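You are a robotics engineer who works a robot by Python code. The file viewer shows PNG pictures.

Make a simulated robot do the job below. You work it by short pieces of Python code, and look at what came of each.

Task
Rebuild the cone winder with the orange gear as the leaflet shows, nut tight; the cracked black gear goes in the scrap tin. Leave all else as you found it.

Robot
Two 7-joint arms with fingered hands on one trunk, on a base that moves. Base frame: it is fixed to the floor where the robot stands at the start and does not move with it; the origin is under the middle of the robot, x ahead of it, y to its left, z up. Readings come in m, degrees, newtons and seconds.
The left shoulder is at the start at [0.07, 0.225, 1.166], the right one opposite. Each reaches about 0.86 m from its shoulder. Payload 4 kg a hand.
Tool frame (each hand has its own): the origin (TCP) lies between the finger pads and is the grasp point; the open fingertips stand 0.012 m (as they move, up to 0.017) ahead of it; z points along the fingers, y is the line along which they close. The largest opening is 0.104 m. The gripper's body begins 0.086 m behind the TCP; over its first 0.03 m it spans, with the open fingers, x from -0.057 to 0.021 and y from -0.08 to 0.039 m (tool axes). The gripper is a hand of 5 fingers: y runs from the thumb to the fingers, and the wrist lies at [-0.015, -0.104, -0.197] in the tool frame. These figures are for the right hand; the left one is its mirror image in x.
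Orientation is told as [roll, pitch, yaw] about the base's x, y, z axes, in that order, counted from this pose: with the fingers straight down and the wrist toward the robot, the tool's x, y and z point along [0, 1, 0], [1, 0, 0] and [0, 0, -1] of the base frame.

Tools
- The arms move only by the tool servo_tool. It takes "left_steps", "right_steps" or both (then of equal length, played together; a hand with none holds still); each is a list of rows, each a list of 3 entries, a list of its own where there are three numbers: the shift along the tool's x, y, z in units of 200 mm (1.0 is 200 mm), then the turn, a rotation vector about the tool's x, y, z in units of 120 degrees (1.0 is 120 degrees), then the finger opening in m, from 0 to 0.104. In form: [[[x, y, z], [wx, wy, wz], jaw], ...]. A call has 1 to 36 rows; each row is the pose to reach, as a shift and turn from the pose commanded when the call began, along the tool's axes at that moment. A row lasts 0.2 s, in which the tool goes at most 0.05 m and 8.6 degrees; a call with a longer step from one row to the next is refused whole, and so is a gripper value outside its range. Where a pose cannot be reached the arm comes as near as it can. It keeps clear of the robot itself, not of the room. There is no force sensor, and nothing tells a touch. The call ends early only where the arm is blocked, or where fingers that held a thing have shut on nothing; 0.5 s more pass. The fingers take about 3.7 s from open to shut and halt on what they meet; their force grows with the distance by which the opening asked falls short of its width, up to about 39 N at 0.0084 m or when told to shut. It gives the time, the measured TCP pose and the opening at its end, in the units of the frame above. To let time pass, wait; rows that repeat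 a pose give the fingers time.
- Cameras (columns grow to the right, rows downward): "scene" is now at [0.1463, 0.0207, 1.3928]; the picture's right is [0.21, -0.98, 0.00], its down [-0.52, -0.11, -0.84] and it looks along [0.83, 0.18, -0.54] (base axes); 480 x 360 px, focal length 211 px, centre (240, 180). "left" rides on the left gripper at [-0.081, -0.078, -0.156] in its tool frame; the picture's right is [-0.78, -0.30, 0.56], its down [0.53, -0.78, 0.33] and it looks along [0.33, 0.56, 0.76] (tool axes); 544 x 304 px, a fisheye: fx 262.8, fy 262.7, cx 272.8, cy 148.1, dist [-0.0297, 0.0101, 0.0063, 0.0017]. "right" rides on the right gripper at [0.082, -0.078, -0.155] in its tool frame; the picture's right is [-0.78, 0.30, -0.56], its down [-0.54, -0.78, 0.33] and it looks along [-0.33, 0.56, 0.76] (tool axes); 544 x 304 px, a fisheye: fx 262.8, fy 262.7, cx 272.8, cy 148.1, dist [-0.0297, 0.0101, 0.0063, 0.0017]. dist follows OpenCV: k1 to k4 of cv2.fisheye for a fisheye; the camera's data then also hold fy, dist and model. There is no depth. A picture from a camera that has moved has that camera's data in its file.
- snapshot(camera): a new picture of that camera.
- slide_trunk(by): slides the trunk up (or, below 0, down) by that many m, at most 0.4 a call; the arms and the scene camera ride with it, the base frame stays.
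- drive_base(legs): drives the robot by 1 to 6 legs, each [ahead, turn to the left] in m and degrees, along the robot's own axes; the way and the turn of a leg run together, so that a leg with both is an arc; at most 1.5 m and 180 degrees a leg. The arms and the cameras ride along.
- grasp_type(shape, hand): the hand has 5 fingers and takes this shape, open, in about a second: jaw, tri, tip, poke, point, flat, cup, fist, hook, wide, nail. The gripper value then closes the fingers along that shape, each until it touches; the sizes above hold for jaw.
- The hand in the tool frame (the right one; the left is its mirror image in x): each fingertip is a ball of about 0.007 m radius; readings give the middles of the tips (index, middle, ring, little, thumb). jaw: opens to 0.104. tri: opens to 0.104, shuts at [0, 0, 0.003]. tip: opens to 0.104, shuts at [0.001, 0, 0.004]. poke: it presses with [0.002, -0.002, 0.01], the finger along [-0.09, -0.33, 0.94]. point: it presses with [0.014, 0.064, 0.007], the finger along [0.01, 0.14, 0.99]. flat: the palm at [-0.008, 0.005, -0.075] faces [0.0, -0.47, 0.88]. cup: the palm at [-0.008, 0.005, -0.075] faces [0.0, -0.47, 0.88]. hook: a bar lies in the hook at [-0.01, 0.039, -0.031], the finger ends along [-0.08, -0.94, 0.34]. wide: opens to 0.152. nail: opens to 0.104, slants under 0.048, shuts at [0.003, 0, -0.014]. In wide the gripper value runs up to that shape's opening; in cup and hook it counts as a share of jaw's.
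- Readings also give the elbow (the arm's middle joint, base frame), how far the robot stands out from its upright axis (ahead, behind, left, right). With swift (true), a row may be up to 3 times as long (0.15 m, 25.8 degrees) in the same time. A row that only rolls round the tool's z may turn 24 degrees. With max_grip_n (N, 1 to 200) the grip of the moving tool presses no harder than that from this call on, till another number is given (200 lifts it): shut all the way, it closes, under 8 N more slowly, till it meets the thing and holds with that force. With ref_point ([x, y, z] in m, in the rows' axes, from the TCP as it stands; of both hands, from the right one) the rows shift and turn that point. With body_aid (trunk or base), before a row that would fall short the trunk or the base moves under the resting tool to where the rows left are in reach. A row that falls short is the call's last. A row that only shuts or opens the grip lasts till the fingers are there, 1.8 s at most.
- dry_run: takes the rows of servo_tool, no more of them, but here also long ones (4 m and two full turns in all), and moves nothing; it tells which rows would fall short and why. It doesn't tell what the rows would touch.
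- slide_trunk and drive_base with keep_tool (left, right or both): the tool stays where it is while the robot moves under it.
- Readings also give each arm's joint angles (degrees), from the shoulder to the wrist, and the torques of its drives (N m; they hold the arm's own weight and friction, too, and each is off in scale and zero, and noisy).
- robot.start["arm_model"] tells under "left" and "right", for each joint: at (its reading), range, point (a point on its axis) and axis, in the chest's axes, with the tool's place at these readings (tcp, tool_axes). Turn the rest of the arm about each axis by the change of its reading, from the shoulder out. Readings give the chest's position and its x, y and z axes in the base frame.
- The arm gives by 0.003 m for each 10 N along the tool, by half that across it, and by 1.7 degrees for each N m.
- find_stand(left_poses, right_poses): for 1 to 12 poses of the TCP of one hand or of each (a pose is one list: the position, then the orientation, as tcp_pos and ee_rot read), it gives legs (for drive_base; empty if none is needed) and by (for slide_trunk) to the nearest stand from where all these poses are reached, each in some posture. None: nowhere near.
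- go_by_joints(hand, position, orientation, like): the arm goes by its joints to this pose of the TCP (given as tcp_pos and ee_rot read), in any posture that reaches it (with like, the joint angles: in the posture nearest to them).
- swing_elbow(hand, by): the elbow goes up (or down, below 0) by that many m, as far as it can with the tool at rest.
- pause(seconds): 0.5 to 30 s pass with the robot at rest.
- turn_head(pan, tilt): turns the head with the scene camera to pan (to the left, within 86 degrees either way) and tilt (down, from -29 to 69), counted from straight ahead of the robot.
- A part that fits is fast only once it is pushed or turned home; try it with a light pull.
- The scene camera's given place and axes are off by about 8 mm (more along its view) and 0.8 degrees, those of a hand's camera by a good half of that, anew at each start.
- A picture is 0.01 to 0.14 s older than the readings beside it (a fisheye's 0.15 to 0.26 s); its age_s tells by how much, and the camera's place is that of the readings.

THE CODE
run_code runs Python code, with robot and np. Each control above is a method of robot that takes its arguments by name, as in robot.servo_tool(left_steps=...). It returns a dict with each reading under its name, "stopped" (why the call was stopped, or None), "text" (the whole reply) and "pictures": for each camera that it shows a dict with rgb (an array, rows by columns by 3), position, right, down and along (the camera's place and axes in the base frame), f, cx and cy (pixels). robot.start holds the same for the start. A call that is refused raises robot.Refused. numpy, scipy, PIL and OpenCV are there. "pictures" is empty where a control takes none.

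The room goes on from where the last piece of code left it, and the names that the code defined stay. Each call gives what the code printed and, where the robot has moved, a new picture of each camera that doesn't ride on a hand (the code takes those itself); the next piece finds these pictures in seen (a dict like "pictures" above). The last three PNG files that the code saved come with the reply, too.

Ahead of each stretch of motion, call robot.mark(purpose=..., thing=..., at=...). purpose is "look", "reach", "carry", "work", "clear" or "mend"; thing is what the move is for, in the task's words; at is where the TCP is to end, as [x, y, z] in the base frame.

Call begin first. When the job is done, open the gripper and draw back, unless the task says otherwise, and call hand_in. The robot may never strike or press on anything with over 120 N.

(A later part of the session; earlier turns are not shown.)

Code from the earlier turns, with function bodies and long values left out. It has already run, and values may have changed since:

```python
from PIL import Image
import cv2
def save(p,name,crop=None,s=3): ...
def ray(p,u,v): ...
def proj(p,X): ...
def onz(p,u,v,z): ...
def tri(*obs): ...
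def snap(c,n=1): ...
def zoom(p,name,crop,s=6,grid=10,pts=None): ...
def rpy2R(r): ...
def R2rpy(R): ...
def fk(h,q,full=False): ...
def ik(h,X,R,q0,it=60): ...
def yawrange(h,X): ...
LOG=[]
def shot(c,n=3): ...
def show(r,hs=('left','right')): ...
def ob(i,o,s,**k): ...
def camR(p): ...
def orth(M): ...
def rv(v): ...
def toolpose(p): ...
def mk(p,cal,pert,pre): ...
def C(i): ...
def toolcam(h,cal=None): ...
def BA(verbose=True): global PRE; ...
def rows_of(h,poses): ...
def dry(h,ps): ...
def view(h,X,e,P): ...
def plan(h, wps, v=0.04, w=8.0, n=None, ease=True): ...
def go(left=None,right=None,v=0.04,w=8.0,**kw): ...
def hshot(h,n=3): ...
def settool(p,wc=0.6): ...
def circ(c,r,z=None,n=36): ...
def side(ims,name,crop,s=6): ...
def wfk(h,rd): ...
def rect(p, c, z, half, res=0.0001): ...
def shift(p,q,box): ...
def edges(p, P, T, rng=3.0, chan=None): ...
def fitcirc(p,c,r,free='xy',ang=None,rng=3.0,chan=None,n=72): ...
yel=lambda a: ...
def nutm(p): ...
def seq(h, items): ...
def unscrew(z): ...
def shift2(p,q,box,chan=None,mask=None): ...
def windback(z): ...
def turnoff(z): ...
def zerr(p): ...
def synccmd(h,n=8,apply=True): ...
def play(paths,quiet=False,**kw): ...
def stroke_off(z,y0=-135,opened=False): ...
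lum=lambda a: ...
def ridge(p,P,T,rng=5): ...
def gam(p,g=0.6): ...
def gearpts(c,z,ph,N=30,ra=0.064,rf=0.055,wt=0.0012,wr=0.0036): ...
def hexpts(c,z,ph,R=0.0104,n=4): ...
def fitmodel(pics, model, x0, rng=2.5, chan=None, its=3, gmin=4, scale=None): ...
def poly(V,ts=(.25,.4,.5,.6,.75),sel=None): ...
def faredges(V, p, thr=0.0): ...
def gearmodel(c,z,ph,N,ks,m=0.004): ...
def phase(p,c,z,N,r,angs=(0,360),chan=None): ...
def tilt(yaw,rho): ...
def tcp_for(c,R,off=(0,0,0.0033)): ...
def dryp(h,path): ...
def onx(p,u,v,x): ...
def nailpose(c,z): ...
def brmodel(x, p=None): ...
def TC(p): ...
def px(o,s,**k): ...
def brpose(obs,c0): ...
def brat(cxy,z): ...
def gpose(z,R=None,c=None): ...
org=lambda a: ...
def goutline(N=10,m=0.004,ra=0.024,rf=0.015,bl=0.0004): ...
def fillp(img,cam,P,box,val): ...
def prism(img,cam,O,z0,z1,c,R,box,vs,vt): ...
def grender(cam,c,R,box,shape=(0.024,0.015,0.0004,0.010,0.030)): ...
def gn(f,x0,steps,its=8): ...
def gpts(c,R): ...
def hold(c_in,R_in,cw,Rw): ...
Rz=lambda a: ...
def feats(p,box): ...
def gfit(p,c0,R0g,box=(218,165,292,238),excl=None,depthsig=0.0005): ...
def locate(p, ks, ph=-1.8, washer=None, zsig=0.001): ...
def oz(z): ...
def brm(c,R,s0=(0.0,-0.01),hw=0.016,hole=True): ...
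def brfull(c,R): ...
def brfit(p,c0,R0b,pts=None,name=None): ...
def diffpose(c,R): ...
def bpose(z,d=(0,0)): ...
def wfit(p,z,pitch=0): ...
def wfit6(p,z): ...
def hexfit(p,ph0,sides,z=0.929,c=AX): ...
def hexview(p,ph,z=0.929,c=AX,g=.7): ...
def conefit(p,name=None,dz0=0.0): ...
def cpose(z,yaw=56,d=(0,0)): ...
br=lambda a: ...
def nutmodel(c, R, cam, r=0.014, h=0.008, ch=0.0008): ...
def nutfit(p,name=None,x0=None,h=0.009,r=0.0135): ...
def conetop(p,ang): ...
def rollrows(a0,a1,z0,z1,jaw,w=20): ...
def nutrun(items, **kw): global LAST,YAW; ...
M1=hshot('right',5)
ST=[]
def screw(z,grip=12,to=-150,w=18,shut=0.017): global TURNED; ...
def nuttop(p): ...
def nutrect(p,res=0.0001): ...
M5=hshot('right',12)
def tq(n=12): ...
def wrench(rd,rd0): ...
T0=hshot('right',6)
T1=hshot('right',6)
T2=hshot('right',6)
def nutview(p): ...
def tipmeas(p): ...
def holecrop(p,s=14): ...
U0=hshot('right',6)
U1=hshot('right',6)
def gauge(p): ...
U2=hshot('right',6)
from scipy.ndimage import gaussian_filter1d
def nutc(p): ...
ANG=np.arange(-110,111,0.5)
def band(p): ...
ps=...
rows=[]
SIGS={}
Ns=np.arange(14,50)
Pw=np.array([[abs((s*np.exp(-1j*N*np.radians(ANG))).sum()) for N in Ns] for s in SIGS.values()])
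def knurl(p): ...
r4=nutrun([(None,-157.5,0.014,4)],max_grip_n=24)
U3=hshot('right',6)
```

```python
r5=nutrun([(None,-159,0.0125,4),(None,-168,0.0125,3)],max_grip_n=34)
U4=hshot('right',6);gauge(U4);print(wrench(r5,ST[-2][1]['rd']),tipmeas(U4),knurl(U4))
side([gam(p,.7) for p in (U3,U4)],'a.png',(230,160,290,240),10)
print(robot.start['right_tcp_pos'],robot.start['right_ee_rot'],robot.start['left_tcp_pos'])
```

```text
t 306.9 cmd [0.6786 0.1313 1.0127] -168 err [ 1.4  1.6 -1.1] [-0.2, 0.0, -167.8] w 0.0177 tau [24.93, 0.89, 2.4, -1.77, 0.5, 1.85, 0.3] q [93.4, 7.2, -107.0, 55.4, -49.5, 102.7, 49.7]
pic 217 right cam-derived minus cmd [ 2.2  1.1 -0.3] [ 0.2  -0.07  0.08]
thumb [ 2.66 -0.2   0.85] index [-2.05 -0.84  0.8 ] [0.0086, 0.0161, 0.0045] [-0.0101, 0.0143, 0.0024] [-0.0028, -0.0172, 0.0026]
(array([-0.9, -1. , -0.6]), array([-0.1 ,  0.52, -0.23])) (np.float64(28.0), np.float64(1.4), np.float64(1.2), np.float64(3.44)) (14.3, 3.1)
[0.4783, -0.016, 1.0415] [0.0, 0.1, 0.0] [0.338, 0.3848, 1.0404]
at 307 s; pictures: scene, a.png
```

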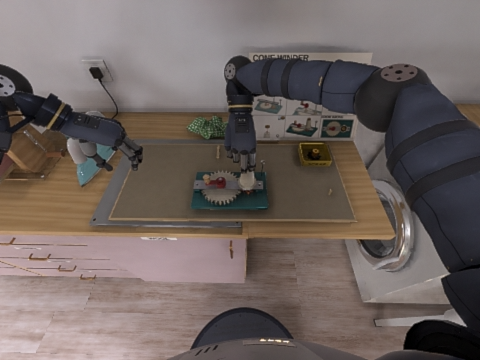

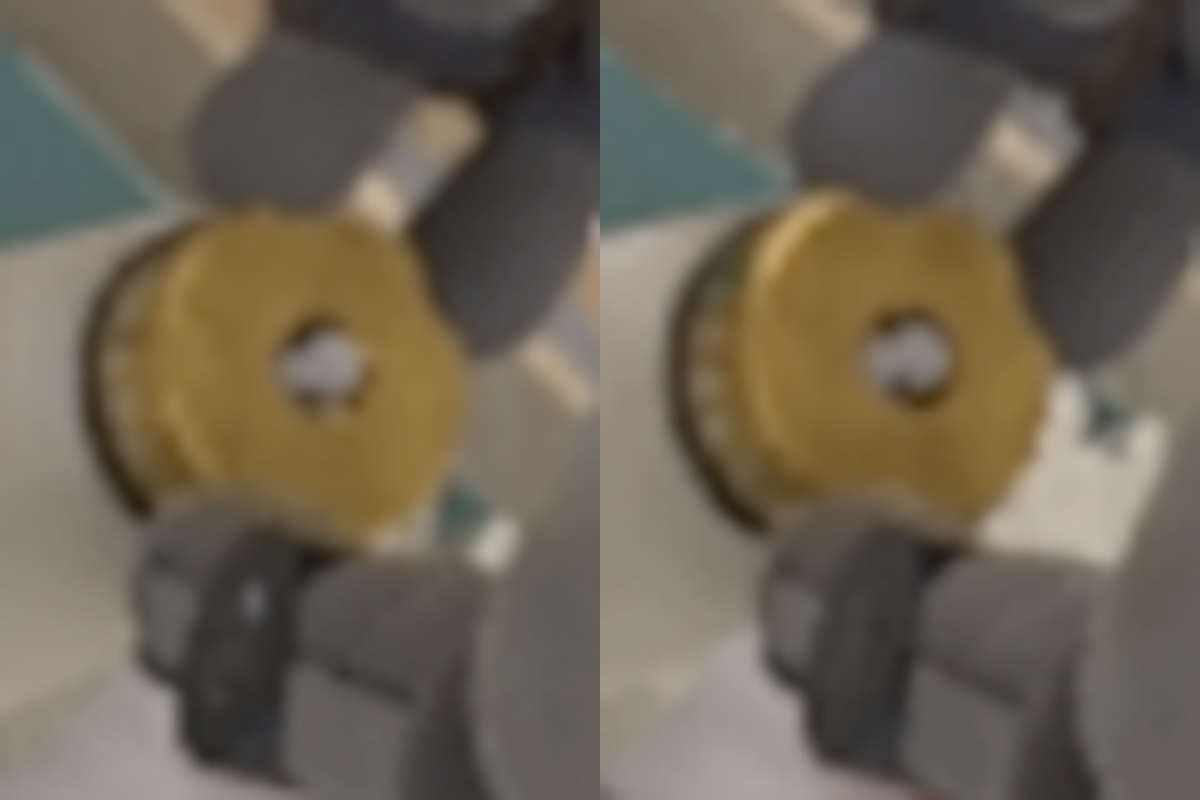

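```python
robot.mark(purpose='clear',thing='nut',at=[0.585,-0.02,1.10])
nutrun([(None,None,0.045,1)])
path=seq('right',[([([0.6786,0.1313,1.05],-145,0.06),([0.655,0.09,1.095],-85,0.104),([0.585,-0.02,1.10],0,0.104)],dict(v=0.02,w=8.3))])
dryp('right',path)
r=play({'right':path})
F1=hshot('right',5);F2=hshot('left',5);F3=shot('scene',5)
save(F1,'a.png',s=2.5);save(F3,'c.png',s=2.5)
side([gam(LOG[13],.8),gam(F2,.8)],'b.png',(190,0,340,165),4)
```

```text
t 308.4 cmd [0.6786 0.1313 1.0127] -168 err [ 0.   0.1 -1.3] [-0.1, 0.1, -168.1] w 0.0451 tau [27.05, -0.85, 3.1, -2.21, 0.31, 0.79, 0.05] q [93.4, 7.5, -107.0, 55.7, -49.6, 102.6, 49.9]
right hand would fall short: row 22 (row 22: joint 4 at its end (1 is at the shoulder); short by 0.006 m and 4.0 degrees; the last pose is in reach with the trunk moved by -0.05 m; with body_aid the robot looks for a place from which the rows are in reach)
right t 313.4 cmd [ 0.585 -0.02   1.1  ] [ 0.  0. -0.] err mm [2.4 5.5 0.3] deg [-0.19  0.31 -3.4 ] w 0.0976 
   q [126.7, 44.3, -116.1, 143.8, -107.8, 85.4, -63.5] tau [16.0, -4.38, 2.77, -3.02, -1.15, 0.66, 0.08] chest z 1.254
['right hand out of reach, approached as far as the arm can: row 22 (row 22: joint 4 at its end (1 is at the shoulder); short by 0.006 m and 4.0 degrees)']
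right aim [ 0.5883 -0.0147  1.1003] [-0.09  0.14 -3.54] change mm [3.28 5.3  0.33] deg [-0.08  0.14 -3.54] rms 0.00028
Traceback (most recent call last):
  File "code153", line 5, in <module>
    r=play({'right':path})
  File "code38", line 16, in play
    raise RuntimeError('call ended early')
RuntimeError: call ended early
at 314 s; pictures: scene
```

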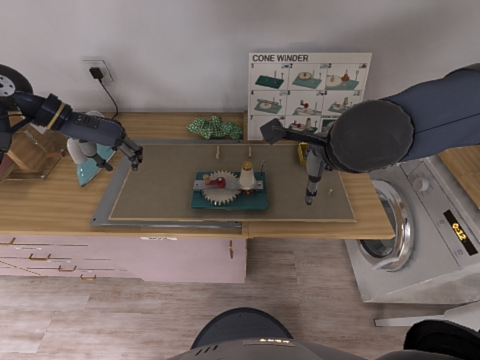

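```python
F1=hshot('right',5);F2=hshot('left',5);F3=shot('scene',5)
save(F1,'a.png',s=2.5)
side([gam(LOG[13],.8),gam(F2,.8)],'b.png',(185,0,345,165),4)
sc=[p for p in LOG[:16] if p['cam']=='scene'];print([p['id'] for p in sc])
Image.fromarray(np.hstack([sc[-1]['rgb'],F3['rgb']])).resize((1728,648),Image.LANCZOS).save('c.png')
```

```text
pic 218 right cam-derived minus cmd [1.2 0.1 0.1] [0.01 0.21 0.11]
pic 219 left cam-derived minus cmd [-1.3  0.3  0.4] [ 0.3  -0.02  0.12]
[0, 3, 6, 9]
at 318 s; pictures: a.png, b.png, c.png
```

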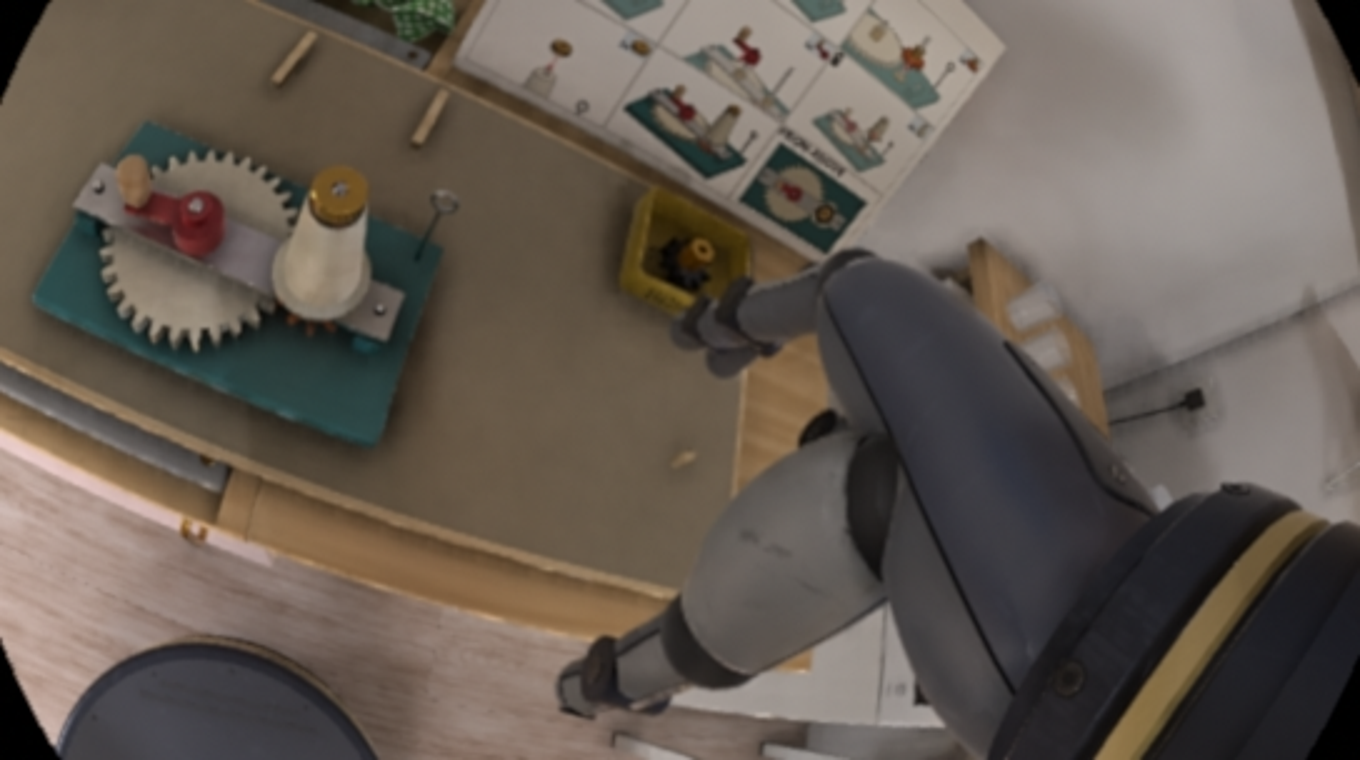

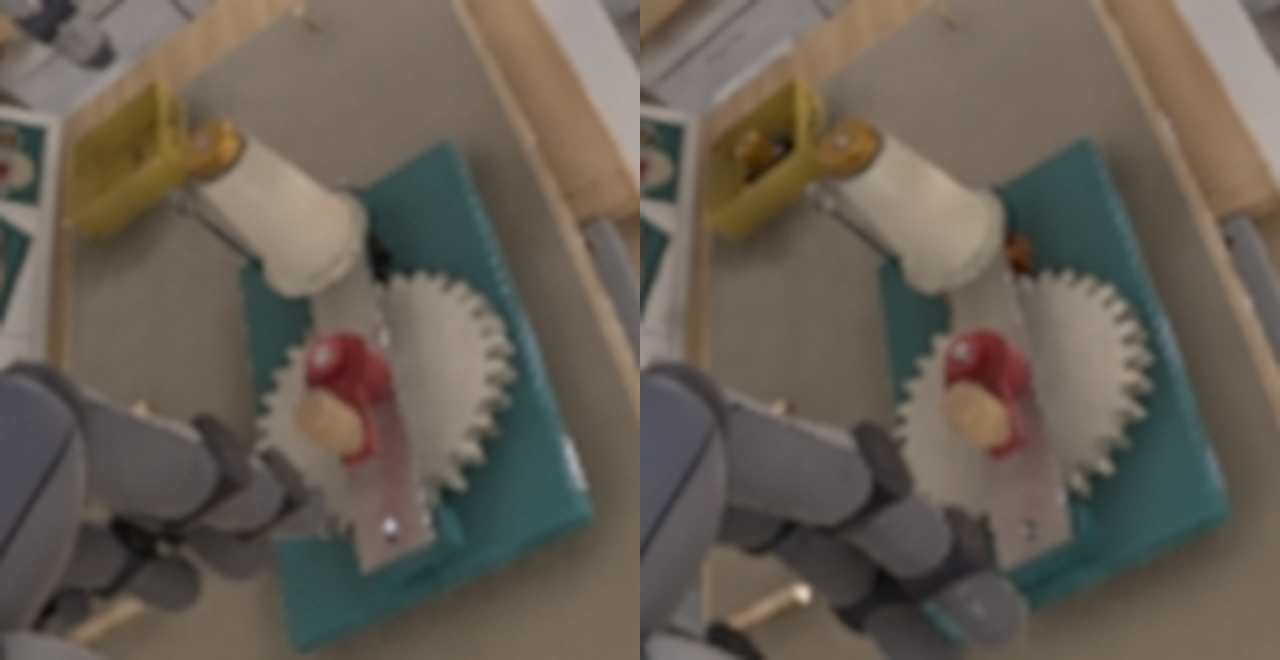

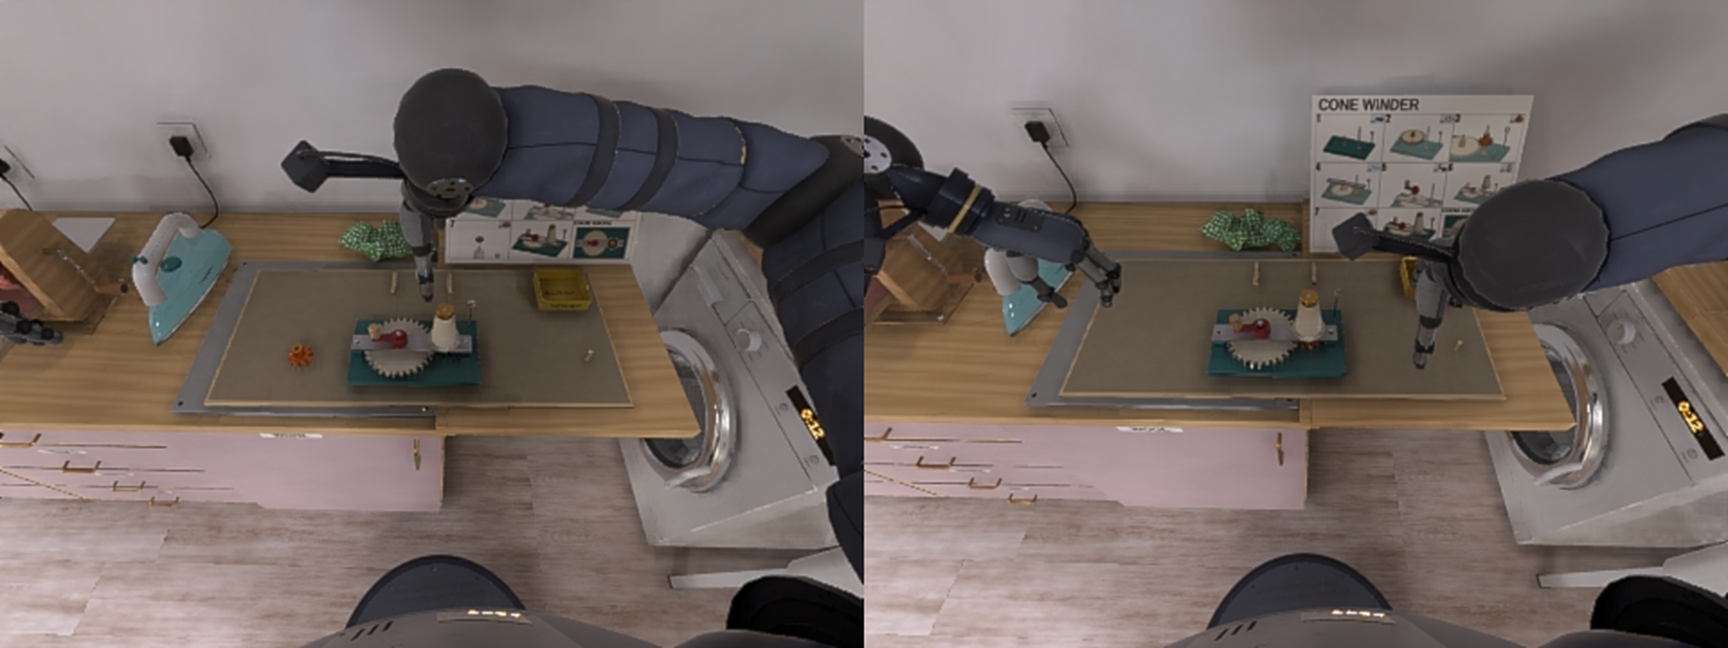

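Request:
hand_in()

```text
Handed in.
```

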